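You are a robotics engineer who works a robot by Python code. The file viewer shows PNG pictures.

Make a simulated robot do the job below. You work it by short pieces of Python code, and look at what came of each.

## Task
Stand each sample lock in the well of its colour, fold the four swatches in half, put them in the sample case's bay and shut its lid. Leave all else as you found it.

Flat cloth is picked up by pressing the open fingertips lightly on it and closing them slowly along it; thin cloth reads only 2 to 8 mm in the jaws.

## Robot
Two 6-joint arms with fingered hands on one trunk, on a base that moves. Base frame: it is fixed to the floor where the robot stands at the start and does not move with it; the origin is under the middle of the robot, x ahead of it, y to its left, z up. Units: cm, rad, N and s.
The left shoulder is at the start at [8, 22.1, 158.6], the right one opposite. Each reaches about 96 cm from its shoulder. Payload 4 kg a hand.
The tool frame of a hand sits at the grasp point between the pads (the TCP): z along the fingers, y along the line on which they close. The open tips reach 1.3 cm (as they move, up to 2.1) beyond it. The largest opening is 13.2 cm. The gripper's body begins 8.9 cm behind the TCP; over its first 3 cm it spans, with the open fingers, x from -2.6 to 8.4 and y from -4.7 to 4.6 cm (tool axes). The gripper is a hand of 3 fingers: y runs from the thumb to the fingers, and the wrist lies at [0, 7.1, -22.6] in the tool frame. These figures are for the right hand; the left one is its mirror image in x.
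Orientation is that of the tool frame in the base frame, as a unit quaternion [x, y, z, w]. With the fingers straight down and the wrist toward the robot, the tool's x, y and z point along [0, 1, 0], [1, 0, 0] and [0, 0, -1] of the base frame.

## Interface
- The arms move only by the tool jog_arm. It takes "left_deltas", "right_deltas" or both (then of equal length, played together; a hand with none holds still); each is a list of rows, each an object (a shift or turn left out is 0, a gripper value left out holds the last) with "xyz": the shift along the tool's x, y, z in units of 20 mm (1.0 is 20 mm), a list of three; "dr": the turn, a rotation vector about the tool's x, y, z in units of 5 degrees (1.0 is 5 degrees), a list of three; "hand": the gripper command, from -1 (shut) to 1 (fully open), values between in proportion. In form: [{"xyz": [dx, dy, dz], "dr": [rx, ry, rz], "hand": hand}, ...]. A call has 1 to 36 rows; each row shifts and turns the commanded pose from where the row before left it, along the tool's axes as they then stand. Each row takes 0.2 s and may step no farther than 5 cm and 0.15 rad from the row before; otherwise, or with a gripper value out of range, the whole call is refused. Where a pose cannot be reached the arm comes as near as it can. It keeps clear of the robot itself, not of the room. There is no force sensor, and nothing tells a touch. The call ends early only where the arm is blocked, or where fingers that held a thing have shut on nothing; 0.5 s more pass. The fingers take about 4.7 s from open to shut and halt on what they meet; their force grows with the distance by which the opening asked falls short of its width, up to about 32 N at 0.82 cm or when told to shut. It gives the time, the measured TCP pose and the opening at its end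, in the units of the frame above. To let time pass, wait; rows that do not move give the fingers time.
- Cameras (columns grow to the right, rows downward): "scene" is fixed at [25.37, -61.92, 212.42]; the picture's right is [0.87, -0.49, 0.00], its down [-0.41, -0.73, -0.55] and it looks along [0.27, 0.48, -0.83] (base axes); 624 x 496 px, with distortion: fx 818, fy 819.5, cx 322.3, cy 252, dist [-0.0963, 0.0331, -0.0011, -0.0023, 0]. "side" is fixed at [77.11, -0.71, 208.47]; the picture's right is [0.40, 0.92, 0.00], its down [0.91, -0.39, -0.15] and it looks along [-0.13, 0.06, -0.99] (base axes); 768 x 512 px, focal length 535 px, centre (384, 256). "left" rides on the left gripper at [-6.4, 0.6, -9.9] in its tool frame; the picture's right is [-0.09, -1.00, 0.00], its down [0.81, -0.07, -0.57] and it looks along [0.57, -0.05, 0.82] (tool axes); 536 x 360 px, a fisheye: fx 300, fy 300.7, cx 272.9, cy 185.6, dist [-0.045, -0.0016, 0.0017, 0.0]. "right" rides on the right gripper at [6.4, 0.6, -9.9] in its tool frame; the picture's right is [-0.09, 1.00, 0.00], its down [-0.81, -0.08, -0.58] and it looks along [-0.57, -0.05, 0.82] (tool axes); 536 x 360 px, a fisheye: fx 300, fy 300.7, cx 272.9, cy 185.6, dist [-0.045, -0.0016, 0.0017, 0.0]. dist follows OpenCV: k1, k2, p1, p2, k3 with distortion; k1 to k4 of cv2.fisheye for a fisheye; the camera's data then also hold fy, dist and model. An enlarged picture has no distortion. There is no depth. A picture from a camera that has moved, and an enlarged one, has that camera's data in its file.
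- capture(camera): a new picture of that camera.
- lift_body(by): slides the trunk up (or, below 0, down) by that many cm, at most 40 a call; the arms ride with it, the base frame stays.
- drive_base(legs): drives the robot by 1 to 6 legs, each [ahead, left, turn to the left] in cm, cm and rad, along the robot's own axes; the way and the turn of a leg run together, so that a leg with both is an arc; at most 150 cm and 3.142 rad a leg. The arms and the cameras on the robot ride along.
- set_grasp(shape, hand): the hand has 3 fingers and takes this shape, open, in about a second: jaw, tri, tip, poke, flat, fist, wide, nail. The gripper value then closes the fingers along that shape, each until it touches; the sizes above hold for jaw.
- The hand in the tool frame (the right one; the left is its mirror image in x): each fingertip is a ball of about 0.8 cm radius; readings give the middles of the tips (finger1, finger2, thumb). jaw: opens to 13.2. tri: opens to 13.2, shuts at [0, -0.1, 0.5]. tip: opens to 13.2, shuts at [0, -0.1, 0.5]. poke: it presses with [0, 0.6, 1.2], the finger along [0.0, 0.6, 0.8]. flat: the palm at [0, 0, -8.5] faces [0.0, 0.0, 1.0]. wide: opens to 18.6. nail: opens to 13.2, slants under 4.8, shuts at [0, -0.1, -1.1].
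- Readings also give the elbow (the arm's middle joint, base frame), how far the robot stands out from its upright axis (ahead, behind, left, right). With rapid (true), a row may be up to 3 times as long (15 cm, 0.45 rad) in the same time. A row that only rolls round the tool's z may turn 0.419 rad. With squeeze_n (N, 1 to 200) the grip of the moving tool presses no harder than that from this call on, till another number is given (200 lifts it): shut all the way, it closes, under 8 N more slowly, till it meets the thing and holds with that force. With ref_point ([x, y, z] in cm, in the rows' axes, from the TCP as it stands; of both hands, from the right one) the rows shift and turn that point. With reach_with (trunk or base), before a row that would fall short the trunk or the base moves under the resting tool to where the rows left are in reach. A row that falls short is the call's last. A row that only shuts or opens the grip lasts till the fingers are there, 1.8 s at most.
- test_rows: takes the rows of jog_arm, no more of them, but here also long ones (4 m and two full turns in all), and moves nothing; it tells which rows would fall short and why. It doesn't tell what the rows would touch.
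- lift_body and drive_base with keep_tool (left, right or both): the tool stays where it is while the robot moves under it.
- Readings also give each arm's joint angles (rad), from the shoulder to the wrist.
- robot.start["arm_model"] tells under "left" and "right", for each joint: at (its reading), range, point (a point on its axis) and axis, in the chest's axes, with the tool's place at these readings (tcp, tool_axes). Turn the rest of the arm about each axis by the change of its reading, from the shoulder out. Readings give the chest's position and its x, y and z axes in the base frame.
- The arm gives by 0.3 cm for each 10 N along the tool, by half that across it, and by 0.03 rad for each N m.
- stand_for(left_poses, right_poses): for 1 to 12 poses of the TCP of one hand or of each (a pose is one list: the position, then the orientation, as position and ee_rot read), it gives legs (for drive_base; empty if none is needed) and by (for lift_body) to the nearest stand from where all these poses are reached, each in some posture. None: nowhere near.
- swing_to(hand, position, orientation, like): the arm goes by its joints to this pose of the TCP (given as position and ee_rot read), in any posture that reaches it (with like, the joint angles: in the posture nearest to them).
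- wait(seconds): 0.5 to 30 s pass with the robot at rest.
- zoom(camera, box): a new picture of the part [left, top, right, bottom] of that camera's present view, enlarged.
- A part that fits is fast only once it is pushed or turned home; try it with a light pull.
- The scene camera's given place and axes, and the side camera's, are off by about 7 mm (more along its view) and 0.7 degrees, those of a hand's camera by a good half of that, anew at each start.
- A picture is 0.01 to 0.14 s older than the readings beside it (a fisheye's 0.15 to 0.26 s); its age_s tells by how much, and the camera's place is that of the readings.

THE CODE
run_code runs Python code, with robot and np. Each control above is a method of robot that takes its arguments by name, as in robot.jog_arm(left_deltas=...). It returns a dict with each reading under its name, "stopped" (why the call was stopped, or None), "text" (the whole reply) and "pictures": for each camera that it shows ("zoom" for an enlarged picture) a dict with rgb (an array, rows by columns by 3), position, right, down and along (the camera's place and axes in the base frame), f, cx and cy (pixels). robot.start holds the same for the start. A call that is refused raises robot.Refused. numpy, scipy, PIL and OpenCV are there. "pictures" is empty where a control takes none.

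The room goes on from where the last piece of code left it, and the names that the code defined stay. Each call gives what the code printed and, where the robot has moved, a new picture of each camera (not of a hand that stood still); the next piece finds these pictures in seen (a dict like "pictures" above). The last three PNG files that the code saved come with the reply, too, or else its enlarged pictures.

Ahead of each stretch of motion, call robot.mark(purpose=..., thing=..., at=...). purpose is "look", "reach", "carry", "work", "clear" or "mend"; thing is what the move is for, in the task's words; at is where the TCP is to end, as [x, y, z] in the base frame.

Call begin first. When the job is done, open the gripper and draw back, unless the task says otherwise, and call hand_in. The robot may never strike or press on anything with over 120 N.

Request:
begin()

```text
The code runs in /workdir/runs/start0.
clock: 0.0
left_position: [44.28, 59.32, 98.53]
left_ee_rot: [0.707, 0.707, -0.001, 0.001]
left_finger_gap: 13.19
left_shape: jaw
left_fingertips: [[-1.16, 7.4, 0.53], [1.3, 7.41, 0.55], [-0.04, -7.48, 0.38]]
left_joint angles: [0.714, 0.565, 0.0, 0.89, -0.473, -1.976, -0.787]
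left_elbow: [25.6, 37.3, 129.0]
right_position: [60.76, -30.53, 98.61]
right_ee_rot: [0.706, 0.708, -0.001, -0.001]
right_finger_gap: 13.19
right_shape: jaw
right_fingertips: [[1.16, 7.41, 0.45], [-1.26, 7.39, 0.48], [-0.03, -7.51, 0.37]]
right_joint angles: [0.141, 0.728, 0.0, 0.606, -0.101, -2.021, -0.155]
right_elbow: [35.5, -26.0, 133.1]
trunk travel left (down, up): [-83.9, 0.1]
robot x, y, heading: [0.16, 0.07, -0.001]
stands out: [74.0, 29.0, 65.0, 35.0]
chest position: [0.5, 0.12, 158.6]
chest axes: [[1.0, 0.0, -0.0032], [0.0, 1.0, -0.0008], [0.0032, 0.0008, 1.0]]
at 0 s; pictures: scene, right, left, side
```

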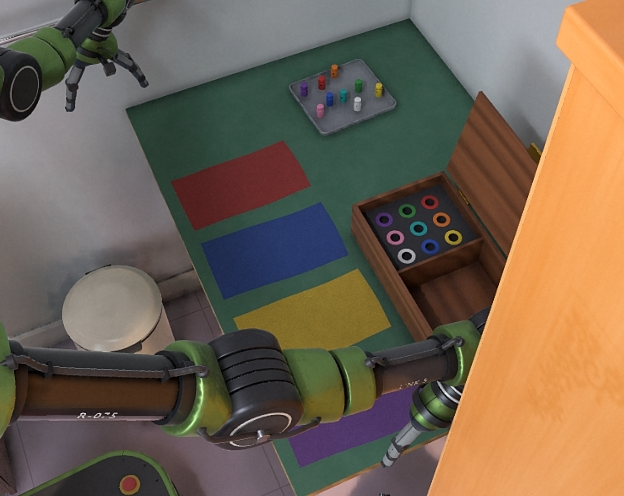

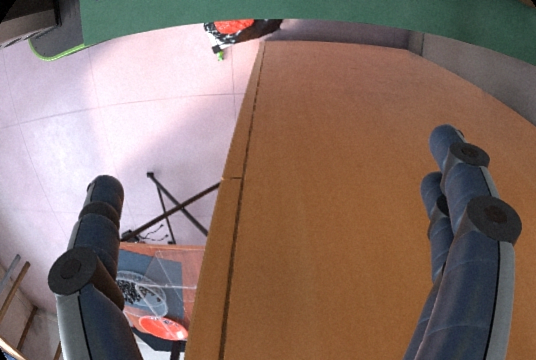

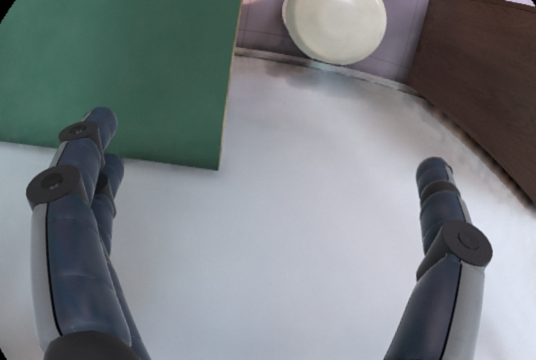

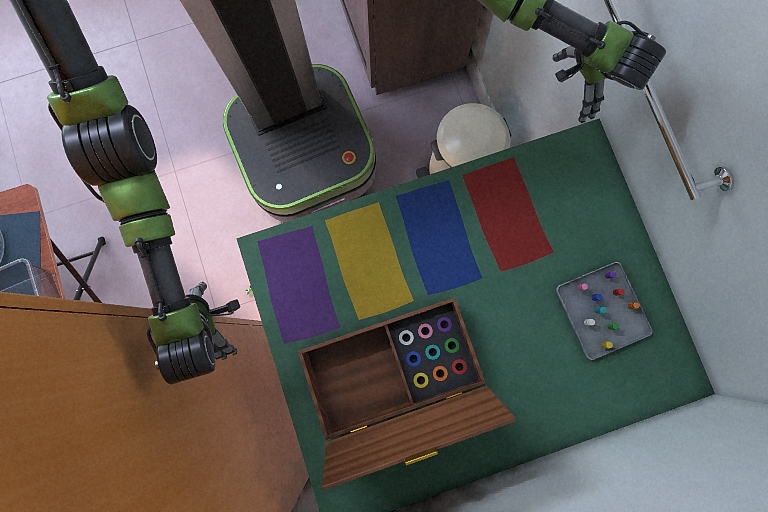

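```python
import json, os
from PIL import Image
print(robot.start.keys())
print(robot.start["arm_model"])
for k,v in robot.start["pictures"].items():
    print(k,{a:(b if a!='rgb' else b.shape) for a,b in v.items()})
z1=robot.zoom(camera="side",box=[545,250,665,370])
z2=robot.zoom(camera="scene",box=[280,45,410,145])
z3=robot.zoom(camera="side",box=[285,285,525,500])
for z in (z1,z2,z3):
    v=z["pictures"]["zoom"]; print({a:(b if a!='rgb' else b.shape) for a,b in v.items()})
```

```text
dict_keys(['stopped', 'text', 'clock', 'left_position', 'left_ee_rot', 'left_finger_gap', 'left_shape', 'left_fingertips', 'left_joint angles', 'left_elbow', 'right_position', 'right_ee_rot', 'right_finger_gap', 'right_shape', 'right_fingertips', 'right_joint angles', 'right_elbow', 'trunk travel left (down, up)', 'robot x, y, heading', 'stands out', 'chest position', 'chest axes', 'pictures', 'arm_model'])
{'left': {'at': [0.71332, 0.56549, 0.0, 0.89064, -0.47316, -1.97606, -0.78662], 'range': [[-1.8675, 1.8675], [-1.15192, 2.16421], [0.0, 0.0], [0.03491, 2.56563], [-2.86234, 2.86234], [-2.00713, 2.00713], [-3.00197, 3.00197]], 'point': [[7.47, 21.96, 10.42], [7.5, 21.96, 0.05], [12.09, 25.91, -9.43], [25.21, 37.23, -29.51], [33.12, 44.06, -34.5], [50.6, 59.18, -37.09], [46.13, 59.18, -42.48]], 'axis': [[-0.0032, -0.0008, 1.0], [0.6543, -0.7563, 0.0015], [0.0, 0.0, 0.0], [0.6543, -0.7563, 0.0015], [-0.7516, -0.6501, 0.1116], [0.5444, -0.7069, -0.4516], [0.6385, 0.0001, 0.7696]], 'slides': [False, False, False, False, False, False, False], 'tcp': [43.65, 59.17, -59.69], 'tool_axes': [[0.0007, 1.0, -0.0007], [1.0, -0.0007, 0.0055], [0.0055, -0.0007, -1.0]]}, 'right': {'at': [0.14224, 0.7271, 0.0, 0.60511, -0.10193, -2.02196, -0.15516], 'range': [[-1.8675, 1.8675], [-1.15192, 2.16421], [0.0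, 0.0], [0.03491, 2.56563], [-2.86234, 2.86234], [-2.00713, 2.00713], [-3.00197, 3.00197]], 'point': [[7.47, -22.21, 10.38], [7.5, -22.2, 0.02], [14.93, -23.26, -8.36], [35.06, -26.12, -25.39], [44.72, -27.49, -31.63], [67.11, -30.69, -37.06], [62.63, -30.69, -42.44]], 'axis': [[0.0032, 0.0008, -1.0], [-0.1418, -0.9899, -0.0012], [0.0, 0.0, 0.0], [-0.1418, -0.9899, -0.0012], [0.9626, -0.1376, -0.2333], [-0.1175, -0.9882, 0.0977], [-0.6393, 0.0, -0.7689]], 'slides': [False, False, False, False, False, False, False], 'tcp': [60.14, -30.68, -59.65], 'tool_axes': [[-0.0012, 1.0, 0.0011], [1.0, 0.0012, 0.0045], [0.0045, 0.0011, -1.0]]}}
scene {'position': array([ 25.37, -61.92, 212.42]), 'right': array([ 0.872 , -0.4895,  0.    ]), 'down': array([-0.4077, -0.7262, -0.5536]), 'along': array([ 0.271 ,  0.4828, -0.8328]), 'f': 818.0, 'cx': 322.3, 'cy': 252.0, 'fy': 819.5, 'dist': array([-0.0963,  0.0331, -0.0011, -0.0023,  0.    ]), 'model': 'radial', 'age_s': 0.066, 'rgb': (496, 624, 3)}
right {'position': array([ 61.41, -24.11, 108.52]), 'right': array([ 0.9958, -0.0914, -0.0019]), 'down': array([-0.0736, -0.8141,  0.5761]), 'along': array([-0.0542, -0.5736, -0.8173]), 'f': 300.0, 'cx': 272.9, 'cy': 185.6, 'fy': 300.7, 'dist': array([-0.045 , -0.0016,  0.0017,  0.    ]), 'model': 'fisheye', 'age_s': 0.164, 'rgb': (360, 536, 3)}
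left {'position': array([ 44.8 ,  53.  , 108.54]), 'right': array([-0.9958, -0.0919,  0.0014]), 'down': array([-0.0745,  0.8163,  0.5728]), 'along': array([-0.0537,  0.5703, -0.8197]), 'f': 300.0, 'cx': 272.9, 'cy': 185.6, 'fy': 300.7, 'dist': array([-0.045 , -0.0016,  0.0017,  0.    ]), 'model': 'fisheye', 'age_s': 0.226, 'rgb': (360, 536, 3)}
side {'position': array([ 77.11,  -0.71, 208.47]), 'right': array([0.3972, 0.9177, 0.    ]), 'down': array([ 0.9079, -0.3929, -0.1463]), 'along': array([-0.1342,  0.0581, -0.9892]), 'f': 534.8, 'cx': 384.0, 'cy': 256.0, 'age_s': 0.091, 'rgb': (512, 768, 3)}
{'position': array([ 77.11,  -0.71, 208.47]), 'right': array([0.3972, 0.9177, 0.    ]), 'down': array([ 0.9079, -0.3929, -0.1463]), 'along': array([-0.1342,  0.0581, -0.9892]), 'f': 2281.8, 'cx': -558.9, 'cy': 25.6, 'age_s': 0.091, 'rgb': (512, 768, 3)}
{'position': array([ 25.37, -61.92, 212.42]), 'right': array([ 0.872 , -0.4895,  0.    ]), 'down': array([-0.4077, -0.7262, -0.5536]), 'along': array([ 0.271 ,  0.4828, -0.8328]), 'f': 3899.3, 'cx': 202.0, 'cy': 998.9, 'age_s': 0.066, 'rgb': (497, 624, 3)}
{'position': array([ 77.11,  -0.71, 208.47]), 'right': array([0.3972, 0.9177, 0.    ]), 'down': array([ 0.9079, -0.3929, -0.1463]), 'along': array([-0.1342,  0.0581, -0.9892]), 'f': 1273.6, 'cx': 334.0, 'cy': -69.1, 'age_s': 0.091, 'rgb': (512, 768, 3)}
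at 0 s; pictures: 002_zoom.png, 003_zoom.png, 004_zoom.png
```

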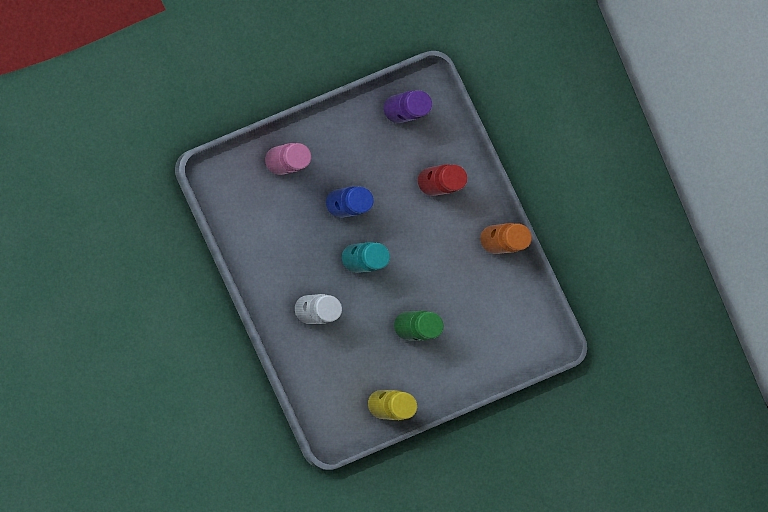

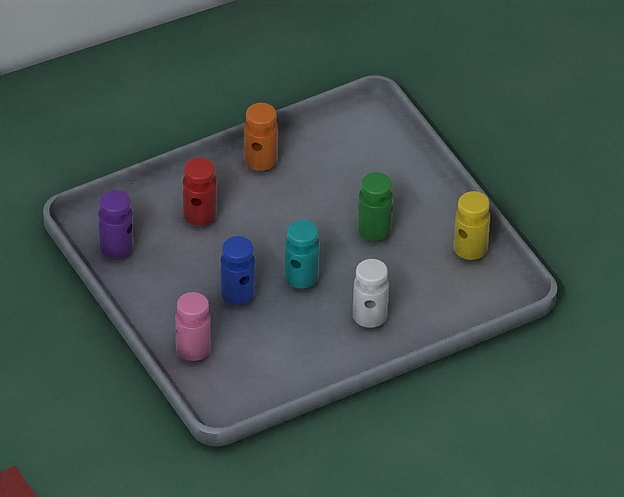

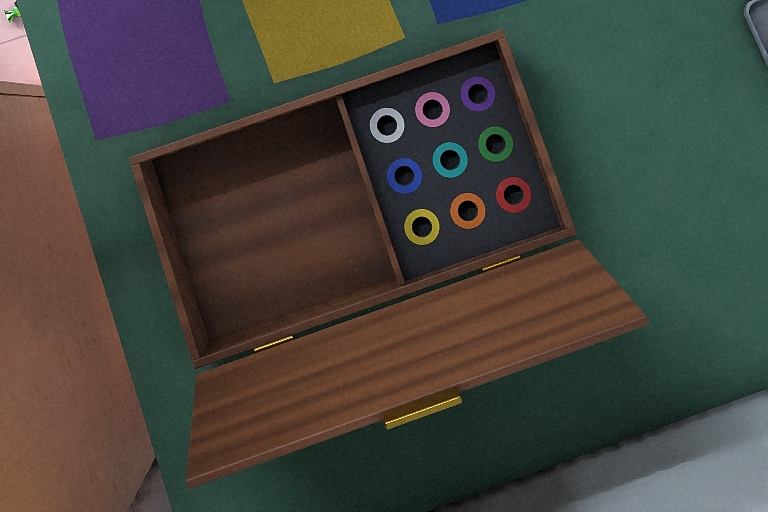

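```python
import cv2
Z={}
Z['tray_side']=z1["pictures"]["zoom"];Z['tray_scene']=z2["pictures"]["zoom"];Z['case_side']=z3["pictures"]["zoom"]
Z['case_scene']=robot.zoom(camera="scene",box=[340,150,540,350])["pictures"]["zoom"]
Z['wells_side']=robot.zoom(camera="side",box=[380,295,500,405])["pictures"]["zoom"]
Z['wells_scene']=robot.zoom(camera="scene",box=[365,180,475,280])["pictures"]["zoom"]
```

```text
at 0 s; pictures: 005_zoom.png, 006_zoom.png, 007_zoom.png
```

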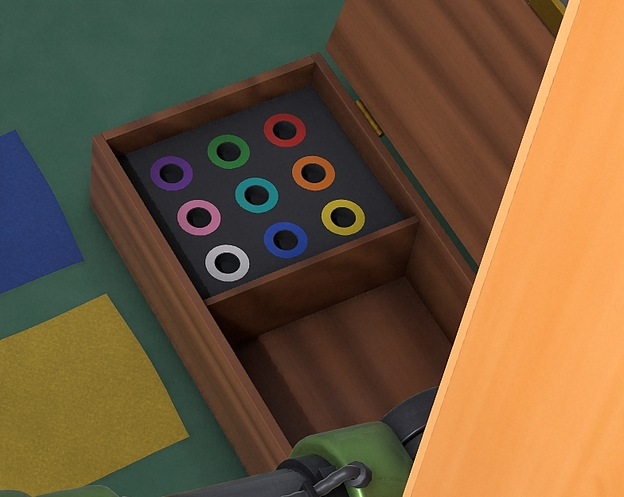

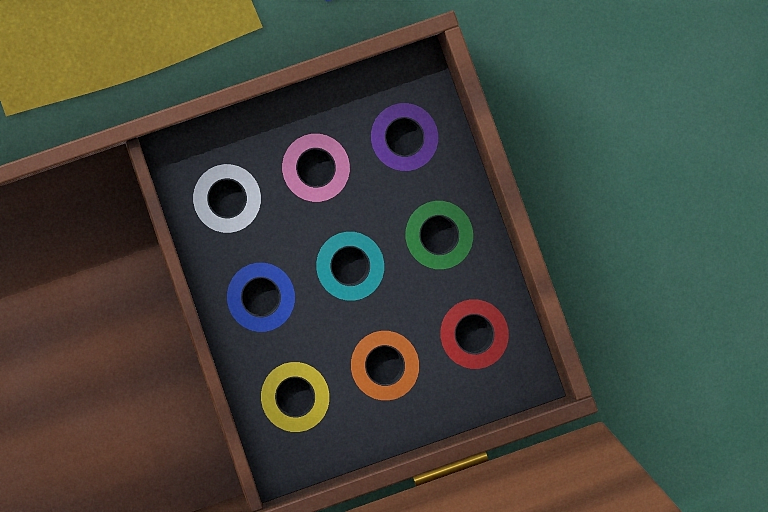

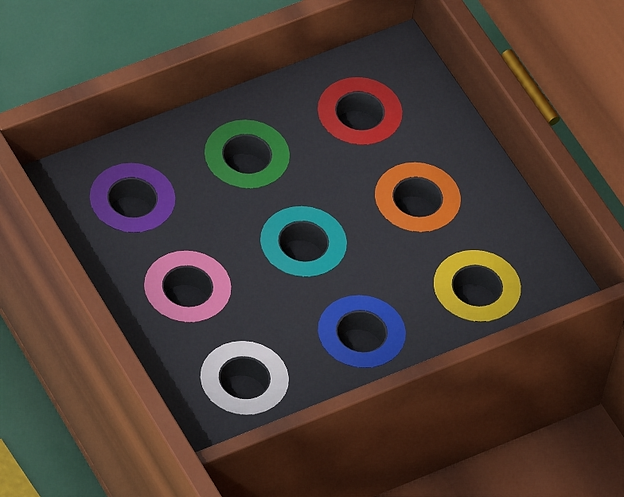

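```python
Z['sw_side']=robot.zoom(camera="side",box=[230,130,570,360])["pictures"]["zoom"]
Z['sw_scene']=robot.zoom(camera="scene",box=[150,120,420,380])["pictures"]["zoom"]
Z['lid_scene']=robot.zoom(camera="scene",box=[420,80,570,250])["pictures"]["zoom"]
```

```text
at 0 s; pictures: 008_zoom.png, 009_zoom.png, 010_zoom.png
```

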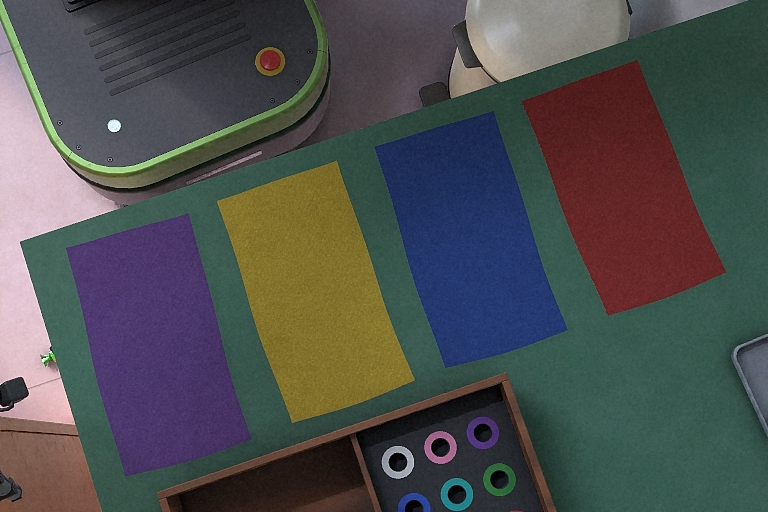

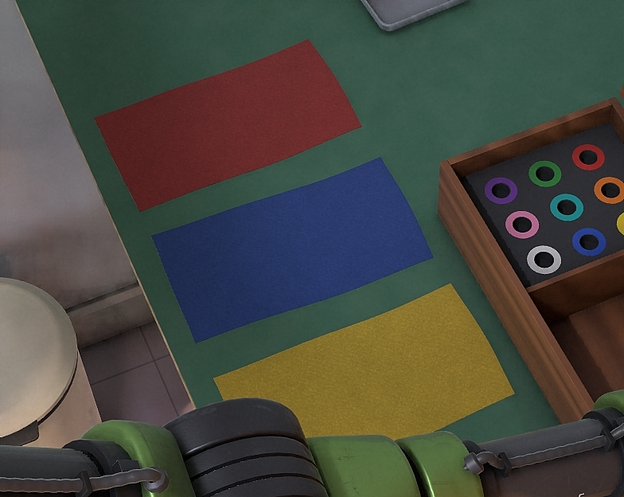

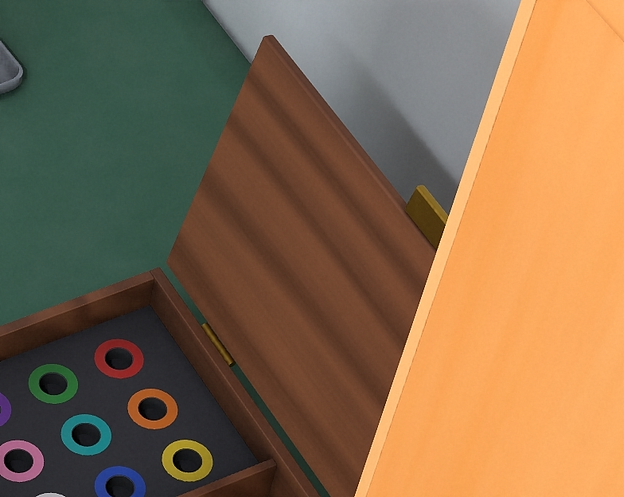

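```python
from scipy.spatial.transform import Rotation as Rot
np.set_printoptions(precision=2,suppress=True,linewidth=160)
def ray(P,u,v):
    m=P.get('model',None)
    fx=P['f'];fy=P.get('fy',fx)
    K=np.array([[fx,0,P['cx']],[0,fy,P['cy']],[0,0,1.]])
    if m=='fisheye':
        x,y=cv2.fisheye.undistortPoints(np.array([[[u,v]]],float),K,np.array(P['dist'],float))[0,0]
    elif m=='radial':
        x,y=cv2.undistortPoints(np.array([[[u,v]]],float),K,np.array(P['dist'],float))[0,0]
    else:
        x=(u-P['cx'])/fx;y=(v-P['cy'])/fy
    d=x*np.array(P['right'])+y*np.array(P['down'])+np.array(P['along'])
    return np.array(P['position'],float),d/np.linalg.norm(d)
def proj(P,X):
    X=np.atleast_2d(X).astype(float)-P['position']
    c=np.stack([X@P['right'],X@P['down'],X@P['along']],1)
    fx=P['f'];fy=P.get('fy',fx)
    K=np.array([[fx,0,P['cx']],[0,fy,P['cy']],[0,0,1.]])
    m=P.get('model',None)
    if m=='fisheye':
        return cv2.fisheye.projectPoints(c[None],np.zeros(3),np.zeros(3),K,np.array(P['dist'],float))[0][0]
    d=np.array(P['dist'],float) if m=='radial' else np.zeros(5)
    return cv2.projectPoints(c,np.zeros(3),np.zeros(3),K,d)[0][:,0]
def tri(*obs):
    A=np.zeros((3,3));b=np.zeros(3);R=[]
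    for P,u,v in obs:
        o,d=ray(P,u,v);M=np.eye(3)-np.outer(d,d);A+=M;b+=M@o;R.append((o,M))
    X=np.linalg.solve(A,b)
    return X,[round(float(np.linalg.norm(M@(X-o))),2) for o,M in R]
def onz(P,u,v,z):
    o,d=ray(P,u,v);return o+d*(z-o[2])/d[2]
lk_side=dict(purple=(418,103),pink=(296,156),red=(454,178),blue=(360,200),orange=(517,237),teal=(376,256),white=(328,308),green=(430,325),yellow=(403,405))
lk_scene=dict(purple=(115,201),pink=(192,304),red=(199,168),blue=(237,247),orange=(261,113),teal=(302,231),white=(371,270),green=(376,183),yellow=(474,202))
for k in lk_side: print('lock',k,*tri((Z['tray_side'],*lk_side[k]),(Z['tray_scene'],*lk_scene[k])))
w_side=dict(white=(227,198),pink=(316,167),purple=(404.5,137),blue=(261,297),teal=(350,266),green=(439,235),yellow=(295,397),orange=(385,365),red=(474.5,334))
w_scene=dict(white=(244.5,377.5),pink=(187.5,286),purple=(132.5,197),blue=(361.5,331),teal=(303.5,241),green=(247,153.5),yellow=(477.5,285),orange=(417.5,196.5),red=(360,110))
for k in w_side: print('well',k,*tri((Z['wells_side'],*w_side[k]),(Z['wells_scene'],*w_scene[k])))
for n,a,b in [('red nl',(638,60),(95,118)),('red nr',(523,101),(140,211)),('red fl',(726,272),(310,39)),('red fr',(608,315),(361,126)),('blue nl',(494,112),(152,236)),('blue nr',(375,147),(197,342)),('blue fl',(567,329),(382,157)),('blue fr',(446,367),(433,258)),('yel nl',(337,161),(213,378)),('yel fl',(414,380),(451,283)),('yel fr',(293,422),(514,393))]:
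    print(n,*tri((Z['sw_side'],*a),(Z['sw_scene'],*b)))
print('case nl',*tri((Z['wells_side'],455,12),(Z['case_scene'],93,137)))
print('case fl',*tri((Z['wells_side'],597,410),(Z['case_scene'],319,53)))
print('div far',*tri((Z['wells_side'],255,508),(Z['case_scene'],415,219)))
print('div near',*tri((Z['wells_side'],132,141),(Z['case_scene'],208,301)))
print('lid top l',*tri((Z['case_side'],648,322),(Z['lid_scene'],270,35)))
print('lid bot l',*tri((Z['case_side'],579,240),(Z['lid_scene'],167,264)))
print('latch l',*tri((Z['case_side'],461,400),(Z['lid_scene'],420,186)))
```

```text
lock purple [85.81 54.66 82.15] [0.33, 0.33]
lock pink [85.73 47.11 82.22] [0.29, 0.29]
lock red [90.32 54.65 82.07] [0.29, 0.29]
lock blue [89.34 49.31 82.11] [0.29, 0.29]
lock orange [94.61 56.31 82.16] [0.3, 0.3]
lock teal [92.45 48.73 82.11] [0.29, 0.29]
lock white [93.95 45.01 82.14] [0.29, 0.29]
lock green [97.02 49.75 82.07] [0.31, 0.31]
lock yellow [100.3   46.38  82.16] [0.31, 0.31]
well white [79.85  3.55 85.15] [0.28, 0.28]
well pink [80.22  8.16 85.13] [0.29, 0.29]
well purple [80.6  12.75 85.13] [0.27, 0.27]
well blue [84.87  3.16 85.13] [0.27, 0.27]
well teal [85.23  7.74 85.14] [0.27, 0.27]
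well green [85.6  12.34 85.13] [0.27, 0.27]
well yellow [89.87  2.74 85.17] [0.27, 0.27]
well orange [90.23  7.36 85.12] [0.28, 0.28]
well red [90.61 11.96 85.13] [0.28, 0.28]
red nl [49.71 46.69 78.81] [0.43, 0.43]
red nr [48.87 32.79 78.87] [0.36, 0.36]
red fl [75.49 45.12 78.94] [0.42, 0.42]
red fr [74.57 31.27 78.88] [0.31, 0.31]
blue nl [48.69 29.32 78.76] [0.33, 0.33]
blue nr [47.18 15.36 79.06] [0.37, 0.37]
blue fl [74.28 26.35 79.21] [0.44, 0.44]
blue fr [72.74 12.67 78.72] [0.34, 0.34]
yel nl [46.87 10.91 78.95] [0.27, 0.27]
yel fl [72.64  8.87 79.17] [0.31, 0.31]
yel fr [71.58 -4.93 79.  ] [0.3, 0.3]
case nl [76.03 17.2  87.64] [0.28, 0.28]
case fl [95.87 15.53 87.7 ] [0.3, 0.3]
div far [93.57 -1.09 87.08] [0.2, 0.2]
div near [75.63  0.25 87.66] [0.44, 0.44]
lid top l [100.94  15.14 107.56] [0.2, 0.2]
lid bot l [96.48 15.5  87.81] [0.29, 0.29]
latch l [100.01  -0.37 109.54] [0.2, 0.2]
at 0 s; pictures: none, as the robot has not moved
```

```python
S=robot.start["pictures"]
def plane(P,a,b):
    o,d1=ray(P,*a);_,d2=ray(P,*b);n=np.cross(d1,d2);n/=np.linalg.norm(n);return n,n@o
n1,c1=plane(S['scene'],(570,65),(428,496));n2,c2=plane(S['side'],(0,293),(262,321))
for z in (0,80,160):
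    print('wardrobe edge',np.linalg.solve(np.array([n1,n2,[0,0,1]]),[c1,c2,z]))
print('wardrobe foot',onz(S['right'],265,41,0),onz(S['right'],408,49,0), onz(S['side'],308,478,0))
print('estop',*tri((S['side'],349,157),(S['scene'],129,484)))
print('bin',*tri((S['side'],472,135),(S['scene'],112,309)))
for n,p in dict(tnl=(601,119),tnr=(237,238),tfl=(714,394),tr=(320,511),tf=(440,488)).items(): print(n,onz(S['side'],*p,78.9))
for n,p in dict(pnl=(189,214),pnr=(66,249),pfl=(250,439),pfr=(125,475),ynr=(218,201)).items(): print(n,onz(Z['sw_side'],*p,78.9))
for n,p in dict(nr=(130,158),fr=(196,367),nl=(504,31),fl=(575,235),nr_in=(153,162)).items(): print('case',n,onz(Z['case_side'],*p,87.7))
for p in [(222,120),(255,205),(280,215),(360,188),(376,160),(335,70)]: print('base',onz(S['side'],*p,24))
z=robot.zoom(camera="side",box=[180,0,520,260])
z=robot.zoom(camera="scene",box=[0,230,330,496])
z=robot.zoom(camera="side",box=[480,0,768,230])
```

```text
wardrobe edge [ 53.7 -41.4   0. ]
wardrobe edge [ 54.85 -39.66  80.  ]
wardrobe edge [ 56.01 -37.92 160.  ]
wardrobe foot [ 57.14 -37.72   0.  ] [111.42 -41.5    0.  ] [114.09 -47.45   0.  ]
estop [14.78 12.52 24.73] [0.44, 0.44]
bin [28.18 52.56 35.13] [1.01, 1.01]
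tnl [49.12 71.6  78.9 ]
tnr [ 41.05 -24.53  78.9 ]
tfl [120.66  65.27  78.9 ]
tr [107.84 -29.96  78.9 ]
tf [114.19  -2.71  78.9 ]
pnl [45.66 -6.37 78.9 ]
pnr [ 43.91 -20.33  78.9 ]
pfl [71.18 -9.71 78.9 ]
pfr [ 69.38 -23.51  78.9 ]
ynr [45.58 -2.85 78.9 ]
case nr [ 72.84 -19.62  87.7 ]
case fr [ 92.64 -21.15  87.7 ]
case nl [75.92 17.36 87.7 ]
case fl [95.71 15.56 87.7 ]
case nr_in [ 74.03 -17.79  87.7 ]
base [-16.95 -23.96  24.  ]
base [ 17.23 -24.5   24.  ]
base [ 24.1  -17.73  24.  ]
base [26.28 12.   24.  ]
base [19.04 21.3  24.  ]
base [-18.51  21.05  24.  ]
at 0 s; pictures: 011_zoom.png, 012_zoom.png, 013_zoom.png
```

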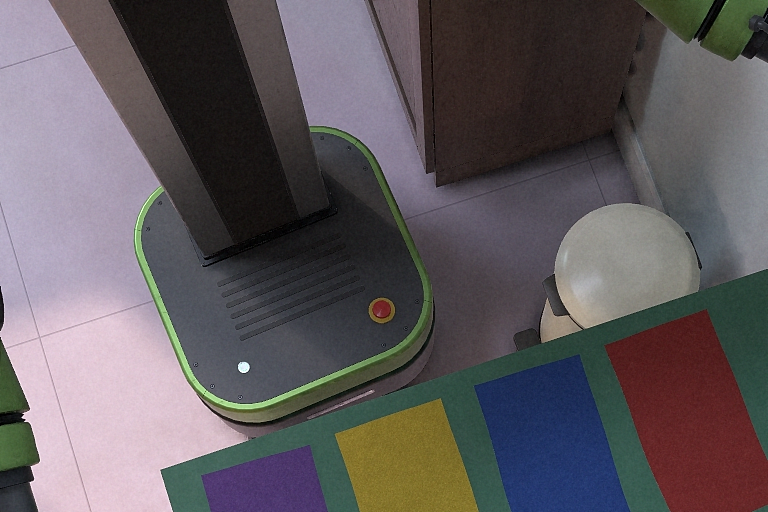

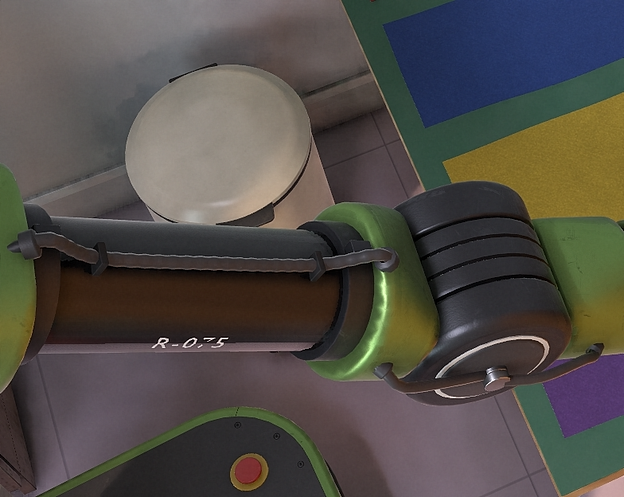

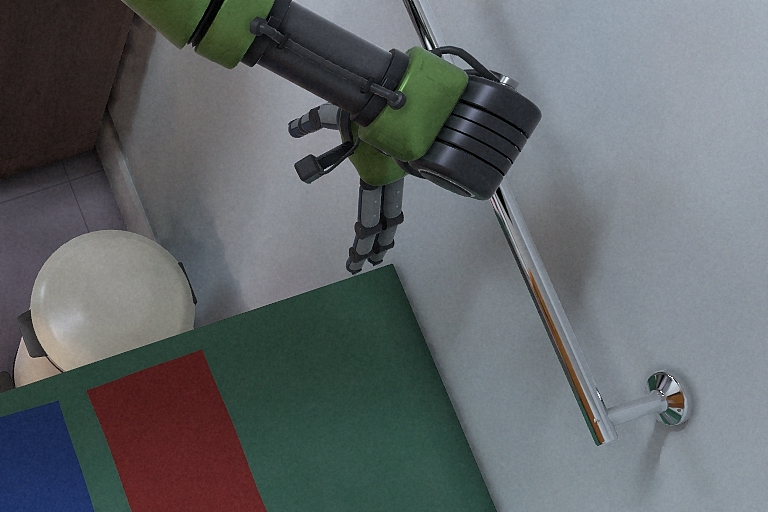

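```python
from scipy.optimize import least_squares
n1,c1=plane(S['scene'],(0,43),(125,1));n2,c2=plane(S['side'],(606,0),(694,197))
for x in (30,50,70):
    print('rail',np.linalg.solve(np.array([n1,n2,[1,0,0]]),[c1,c2,x]))
o,d=ray(S['side'],724,178)
for y in (68,70,72): print('mount',o+d*(y-o[1])/d[1])
AM=robot.start['arm_model']
IDX=[0,1,3,4,5,6]
def fk(side,q):
    m=AM[side];R=np.eye(3);t=np.zeros(3);pts=[]
    for i in range(7):
        p=np.array(m['point'][i]);pts.append(R@p+t)
        if i==2: continue
        a=np.array(m['axis'][i]);a=a/np.linalg.norm(a)
        Ri=Rot.from_rotvec(a*(q[i]-m['at'][i])).as_matrix()
        t=t+R@(p-Ri@p);R=R@Ri
    return R@np.array(m['tcp'])+t,R@np.array(m['tool_axes']).T,np.array(pts)
def ik(side,p,Rt,chest,q0):
    m=AM[side];lo=np.array([m['range'][i][0] for i in IDX]);hi=np.array([m['range'][i][1] for i in IDX])
    def full(x):
        q=np.zeros(7);q[IDX]=x;return q
    def f(x):
        P,R,_=fk(side,full(x));return np.r_[P+chest-p,20*Rot.from_matrix(R@Rt.T).as_rotvec()]
    r=least_squares(f,np.clip(np.array(q0)[IDX],lo+1e-3,hi-1e-3),bounds=(lo,hi),xtol=1e-6,ftol=1e-6,max_nfev=60)
    q=full(r.x);return q,np.linalg.norm(r.fun),min((r.x-lo).min(),(hi-r.x).min())
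R0=np.array([[0,1,0],[1,0,0],[0,0,-1.]]).T
def Ry(yaw,tilt=0,tdir=0):
    # yaw: heading of the tool's y in degrees; tilt: the wrist leans toward heading tdir
    R=Rot.from_euler('z',yaw,degrees=True).as_matrix()@R0
    a=np.radians(tdir);ax=np.array([-np.sin(a),np.cos(a),0])
    return Rot.from_rotvec(ax*np.radians(tilt)).as_matrix()@R
qL=np.array(robot.start['left_joint angles']);qR=np.array(robot.start['right_joint angles'])
chest=np.array([20.5,0,130])
for name,p in dict(yel=(100.3,46.4,81.3),orange=(94.6,56.3,81.3),pink=(85.7,47,81.3),wy=(90,2.7,87),wp=(80.6,12.7,87),redfar=(72,38,79.5),rednear=(50,39,80),pfar=(68,-16,79.5),pnear=(46,-13,80),bay=(88,-10,82)).items():
    s=name+': '
    for yaw in range(-180,180,30):
        best=None
        for j7 in (-2,0,2):
            q,e,mg=ik('left',np.array(p),Ry(yaw),chest,[0.2,0.7,0,1,0,-1.3,j7])
            if e<0.1 and (best is None or mg>best): best=mg
        s+=f'{yaw}:{"--" if best is None else round(best,2)} '
    print(s)
```

```text
rail [ 30.    66.54 110.33]
rail [ 50.    64.21 111.69]
rail [ 70.    61.88 113.06]
mount [ 75.72  68.   113.31]
mount [ 75.68  70.   110.54]
mount [ 75.64  72.   107.77]
yel: -180:-- -150:-- -120:-- -90:-- -60:-- -30:-- 0:-- 30:-- 60:-- 90:-- 120:-- 150:-- 
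orange: -180:-- -150:-- -120:-- -90:-- -60:-- -30:-- 0:-- 30:-- 60:-- 90:-- 120:-- 150:-- 
pink: -180:0.35 -150:0.0 -120:0.6 -90:0.52 -60:0.28 -30:-- 0:-- 30:-- 60:-- 90:0.19 120:0.38 150:0.63 
wy: -180:0.2 -150:0.59 -120:0.36 -90:0.15 -60:-- -30:-- 0:-- 30:-- 60:0.17 90:0.39 120:0.62 150:0.11 
wp: -180:0.04 -150:0.46 -120:0.21 -90:-- -60:-- -30:-- 0:-- 30:-- 60:-- 90:0.12 120:0.38 150:0.21 
redfar: -180:0.26 -150:0.06 -120:0.58 -90:0.3 -60:0.0 -30:-- 0:-- 30:-- 60:-- 90:-- 120:0.2 150:0.49 
rednear: -180:0.24 -150:0.04 -120:0.22 -90:0.27 -60:0.06 -30:-- 0:-- 30:-- 60:-- 90:-- 120:-- 150:0.22 
pfar: -180:0.63 -150:0.36 -120:0.08 -90:-- -60:-- -30:-- 0:-- 30:0.06 60:0.33 90:0.6 120:0.19 150:0.14 
pnear: -180:0.31 -150:0.0 -120:-- -90:-- -60:-- -30:-- 0:-- 30:0.06 60:0.37 90:0.39 120:-- 150:0.49 
bay: -180:0.48 -150:0.71 -120:-- -90:-- -60:-- -30:-- 0:-- 30:-- 60:-- 90:0.68 120:0.55 150:--
at 0 s; pictures: none, as the robot has not moved
```

```python
print('pedal',onz(S['side'],421,171,3),'toy',onz(S['side'],249,290,3),onz(S['right'],218,52,3),'redthing',onz(S['right'],232,28,5),onz(S['right'],283,22,5),onz(S['right'],205,24,5))
LK={k:tri((Z['tray_side'],*lk_side[k]),(Z['tray_scene'],*lk_scene[k]))[0] for k in lk_side}
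WL={k:tri((Z['wells_side'],*w_side[k]),(Z['wells_scene'],*w_scene[k]))[0] for k in w_side}
def quat(R): return Rot.from_matrix(R).as_quat().tolist()
poses=[list(LK[k]+[0,0,-0.5])+quat(Ry(-130)) for k in ('yellow','orange','purple','pink')]+[list(WL[k]+[0,0,1.5])+quat(Ry(-155)) for k in ('yellow','purple')]
print(robot.stand_for(left_poses=poses))
for chest in ([22.5,4,126],[23.5,5,122],[24.5,6,124]):
    chest=np.array(chest,float);print(chest)
    for k in LK:
        s=k+' '
        for yaw in (-145,-135,-125,-115,-105,-95):
            q,e,mg=ik('left',LK[k]+[0,0,-0.5],Ry(yaw),chest,[0.3,1,0,0.6,0,-1,2.3])
            q2,e2,mg2=ik('left',LK[k]+[0,0,-0.5],Ry(yaw),chest,[0.3,1,0,0.6,0,-1,-2.3])
            if e2<e: q,e,mg=q2,e2,mg2
            s+=f'{yaw}:{"--" if e>0.1 else round(mg,2)} '
        print(s, q)
    for k in ('purple','white','yellow','red'):
        q,e,mg=ik('left',WL[k]+[0,0,1.5],Ry(-155),chest,q);print(' well',k,q,round(e,2),round(mg,2),fk('left',q)[2][3]+chest)
z=robot.zoom(camera="right",box=[150,0,330,90])
```

```text
pedal [23.71 38.44  3.  ] toy [ 40.74 -41.56   3.  ] [ 40.42 -39.28   3.  ] redthing [ 46.75 -31.04   5.  ] [ 63.98 -30.81   5.  ] [ 37.72 -28.04   5.  ]
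{'stopped': None, 'text': 'legs: None\nby: None', 'legs': None, 'by': None, 'pictures': {}}
[ 22.5   4.  126. ]
purple -145:0.01 -135:0.2 -125:0.39 -115:0.57 -105:0.57 -95:0.49  [ 0.37  0.64  0.    1.22 -0.61 -1.51 -2.1 ]
pink -145:0.13 -135:0.31 -125:0.48 -115:0.54 -105:0.47 -95:0.38  [ 0.25  0.56  0.    1.34 -0.65 -1.62 -2.04]
red -145:0.06 -135:0.26 -125:0.45 -115:0.64 -105:0.65 -95:0.58  [ 0.35  0.78  0.    0.95 -0.63 -1.43 -2.01]
blue -145:0.13 -135:0.32 -125:0.5 -115:0.62 -105:0.55 -95:0.47  [ 0.27  0.69  0.    1.12 -0.65 -1.54 -2.  ]
orange -145:0.08 -135:0.3 -125:0.51 -115:0.7 -105:0.6 -95:0.43  [ 0.35  1.03  0.    0.47 -0.66 -1.24 -1.87]
teal -145:0.16 -135:0.36 -125:0.55 -115:0.67 -105:0.6 -95:0.52  [ 0.25  0.79  0.    0.93 -0.65 -1.48 -1.93]
white -145:0.23 -135:0.43 -125:0.62 -115:0.66 -105:0.58 -95:0.5  [ 0.19  0.82  0.    0.88 -0.67 -1.5  -1.87]
green -145:0.2 -135:0.42 -125:0.63 -115:0.68 -105:0.55 -95:0.32  [ 0.25  1.09  0.    0.36 -0.69 -1.26 -1.75]
yellow -145:0.3 -135:0.53 -125:0.48 -115:0.18 -105:-- -95:--  [ 0.19  1.16  0.    0.21 -0.72 -1.19 -1.64]
 well purple [-0.37  1.26  0.    0.03 -0.55 -1.4  -2.23] 14.44 0.0 [ 64.45  12.77 118.34]
 well white [-0.54  1.27  0.    0.03 -0.62 -1.43 -2.05] 12.35 0.0 [ 61.66   6.92 118.63]
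 well yellow [-0.46  1.3   0.    0.03 -0.61 -1.21 -2.07] 6.62 0.0 [ 63.26   9.34 119.91]
 well red [-0.31  1.3   0.    0.03 -0.54 -1.18 -2.23] 8.39 0.0 [ 65.35  14.52 119.78]
[ 23.5   5.  122. ]
purple -145:0.01 -135:0.18 -125:0.35 -115:0.52 -105:0.46 -95:0.39  [ 0.36  0.63  0.    1.35 -0.62 -1.62 -2.17]
pink -145:0.11 -135:0.28 -125:0.44 -115:0.43 -105:0.36 -95:0.28  [ 0.24  0.56  0.    1.46 -0.66 -1.73 -2.11]
red -145:0.05 -135:0.23 -125:0.41 -115:0.58 -105:0.53 -95:0.46  [ 0.34  0.75  0.    1.12 -0.63 -1.55 -2.09]
blue -145:0.11 -135:0.29 -125:0.46 -115:0.51 -105:0.44 -95:0.36  [ 0.26  0.68  0.    1.27 -0.65 -1.65 -2.07]
orange -145:0.07 -135:0.27 -125:0.46 -115:0.65 -105:0.65 -95:0.59  [ 0.34  0.93  0.    0.78 -0.63 -1.42 -2.  ]
teal -145:0.15 -135:0.33 -125:0.5 -115:0.55 -105:0.48 -95:0.41  [ 0.24  0.77  0.    1.1  -0.66 -1.6  -2.01]
white -145:0.21 -135:0.39 -125:0.57 -115:0.54 -105:0.46 -95:0.39  [ 0.17  0.79  0.    1.06 -0.67 -1.62 -1.95]
green -145:0.18 -135:0.38 -125:0.56 -115:0.67 -105:0.61 -95:0.54  [ 0.24  0.96  0.    0.74 -0.66 -1.46 -1.9 ]
yellow -145:0.27 -135:0.47 -125:0.66 -115:0.67 -105:0.54 -95:0.27  [ 0.18  1.17  0.    0.3  -0.69 -1.33 -1.72]
 well purple [-0.38  0.41  0.    1.89 -0.49 -1.76 -2.56] 0.0 0.25 [48.19 20.18 89.2 ]
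 well white [-0.56  0.49  0.    1.76 -0.58 -1.78 -2.41] 0.0 0.23 [48.83 15.95 90.73]
 well yellow [-0.48  0.71  0.    1.36 -0.53 -1.6  -2.37] 0.0 0.41 [55.26 14.43 96.07]
 well red [-0.33  0.63  0.    1.5  -0.46 -1.59 -2.52] 0.0 0.42 [54.93 18.91 94.07]
[ 24.5   6.  124. ]
purple -145:0.02 -135:0.2 -125:0.37 -115:0.54 -105:0.48 -95:0.4  [ 0.35  0.57  0.    1.38 -0.62 -1.61 -2.15]
pink -145:0.13 -135:0.3 -125:0.47 -115:0.45 -105:0.37 -95:0.29  [ 0.22  0.51  0.    1.49 -0.67 -1.72 -2.08]
red -145:0.06 -135:0.25 -125:0.43 -115:0.6 -105:0.54 -95:0.46  [ 0.33  0.7   0.    1.16 -0.63 -1.54 -2.07]
blue -145:0.13 -135:0.31 -125:0.48 -115:0.52 -105:0.45 -95:0.37  [ 0.25  0.62  0.    1.3  -0.65 -1.64 -2.05]
orange -145:0.08 -135:0.28 -125:0.47 -115:0.66 -105:0.65 -95:0.58  [ 0.33  0.87  0.    0.85 -0.64 -1.43 -1.99]
teal -145:0.16 -135:0.35 -125:0.52 -115:0.57 -105:0.49 -95:0.41  [ 0.23  0.71  0.    1.14 -0.66 -1.59 -1.99]
white -145:0.23 -135:0.41 -125:0.59 -115:0.55 -105:0.47 -95:0.39  [ 0.16  0.74  0.    1.09 -0.67 -1.62 -1.93]
green -145:0.19 -135:0.39 -125:0.58 -115:0.68 -105:0.61 -95:0.54  [ 0.22  0.89  0.    0.8  -0.66 -1.47 -1.89]
yellow -145:0.28 -135:0.48 -125:0.68 -115:0.72 -105:0.62 -95:0.45  [ 0.17  1.06  0.    0.48 -0.68 -1.39 -1.75]
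 well purple [-0.41  0.37  0.    1.89 -0.51 -1.73 -2.51] 0.0 0.28 [47.71 21.25 90.46]
 well white [-0.59  0.45  0.    1.75 -0.59 -1.76 -2.37] 0.0 0.25 [48.61 17.06 92.03]
 well yellow [-0.5   0.67  0.    1.36 -0.54 -1.58 -2.34] 0.0 0.43 [55.22 15.29 97.2 ]
 well red [-0.35  0.59  0.    1.51 -0.47 -1.57 -2.48] 0.0 0.44 [54.71 19.75 95.12]
at 0 s; pictures: scene, side, 015_zoom.png
```

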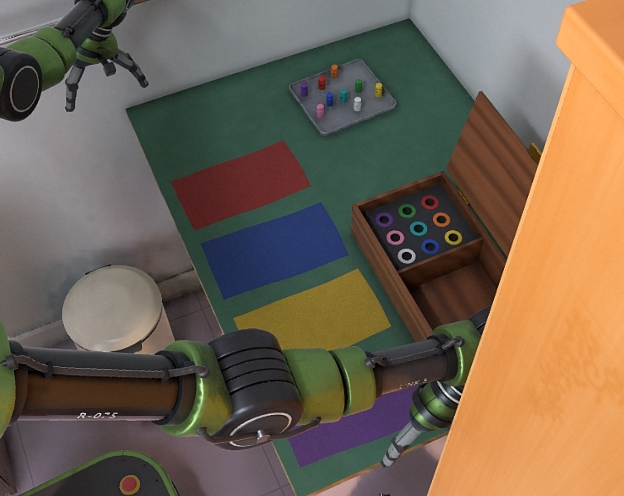

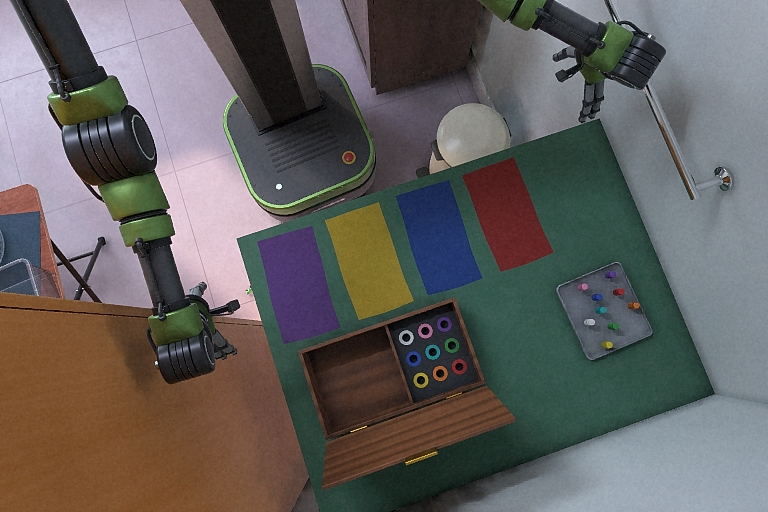

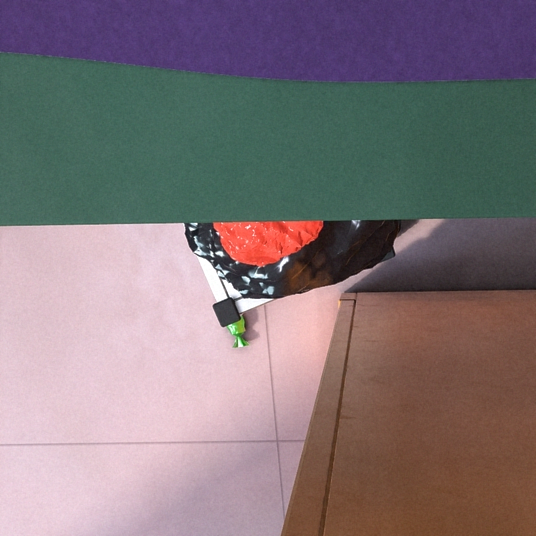

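```python
zr=z["pictures"]["zoom"]
for h in (0,10,20,30):
    print(h,'corner',onz(zr,227,312,h),'frame',onz(zr,192,240,h),onz(zr,394,258,h),'bowl',onz(zr,185,224,h),onz(zr,402,222,h),onz(zr,260,297,h))
for k in ('yellow','orange','purple','pink'):
    print(k,robot.stand_for(left_poses=[list(LK[k]+[0,0,-0.5])+quat(Ry(-125))])['text'])
for k in ('yellow','purple'):
    print('well',k,robot.stand_for(left_poses=[list(WL[k]+[0,0,1.5])+quat(Ry(-155))])['text'])
print(robot.stand_for(left_poses=[list(LK[k]+[0,0,-0.5])+quat(Ry(-130)) for k in ('yellow','orange','purple','pink')])['text'])
za=robot.zoom(camera="side",box=[225,180,345,310])["pictures"]["zoom"]
zb=robot.zoom(camera="scene",box=[230,400,460,496])["pictures"]["zoom"]
```

```text
0 corner [ 39.52 -38.56   0.  ] frame [ 36.73 -29.71   0.  ] [ 63.   -34.19   0.  ] bowl [ 36.25 -27.88   0.  ] [ 64.34 -30.23   0.  ] [ 44.4  -37.14   0.  ]
10 corner [ 41.53 -37.23  10.  ] frame [ 39.01 -29.2   10.  ] [ 62.85 -33.26  10.  ] bowl [ 38.57 -27.53  10.  ] [ 64.07 -29.67  10.  ] [ 45.97 -35.94  10.  ]
20 corner [ 43.55 -35.9   20.  ] frame [ 41.28 -28.68  20.  ] [ 62.71 -32.33  20.  ] bowl [ 40.89 -27.18  20.  ] [ 63.8 -29.1  20. ] [ 47.54 -34.74  20.  ]
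30 corner [ 45.57 -34.56  30.  ] frame [ 43.55 -28.16  30.  ] [ 62.56 -31.4   30.  ] bowl [ 43.21 -26.84  30.  ] [ 63.53 -28.54  30.  ] [ 49.1  -33.54  30.  ]
yellow legs: None
by: None
orange legs: None
by: None
purple legs: [[7.5, 7.5, 0.0], [0.0, 0.0, -0.524]]
by: -50.0
pink legs: [[7.5, 7.5, 0.0], [0.0, 0.0, -0.524]]
by: -50.0
well yellow legs: [[7.5, -7.5, 0.0], [0.0, 0.0, -0.524]]
by: -50.0
well purple legs: [[7.5, 0.0, 0.0], [0.0, 0.0, -0.262]]
by: -30.0
legs: None
by: None
at 0 s; pictures: scene, side, 024_zoom.png, 025_zoom.png
```

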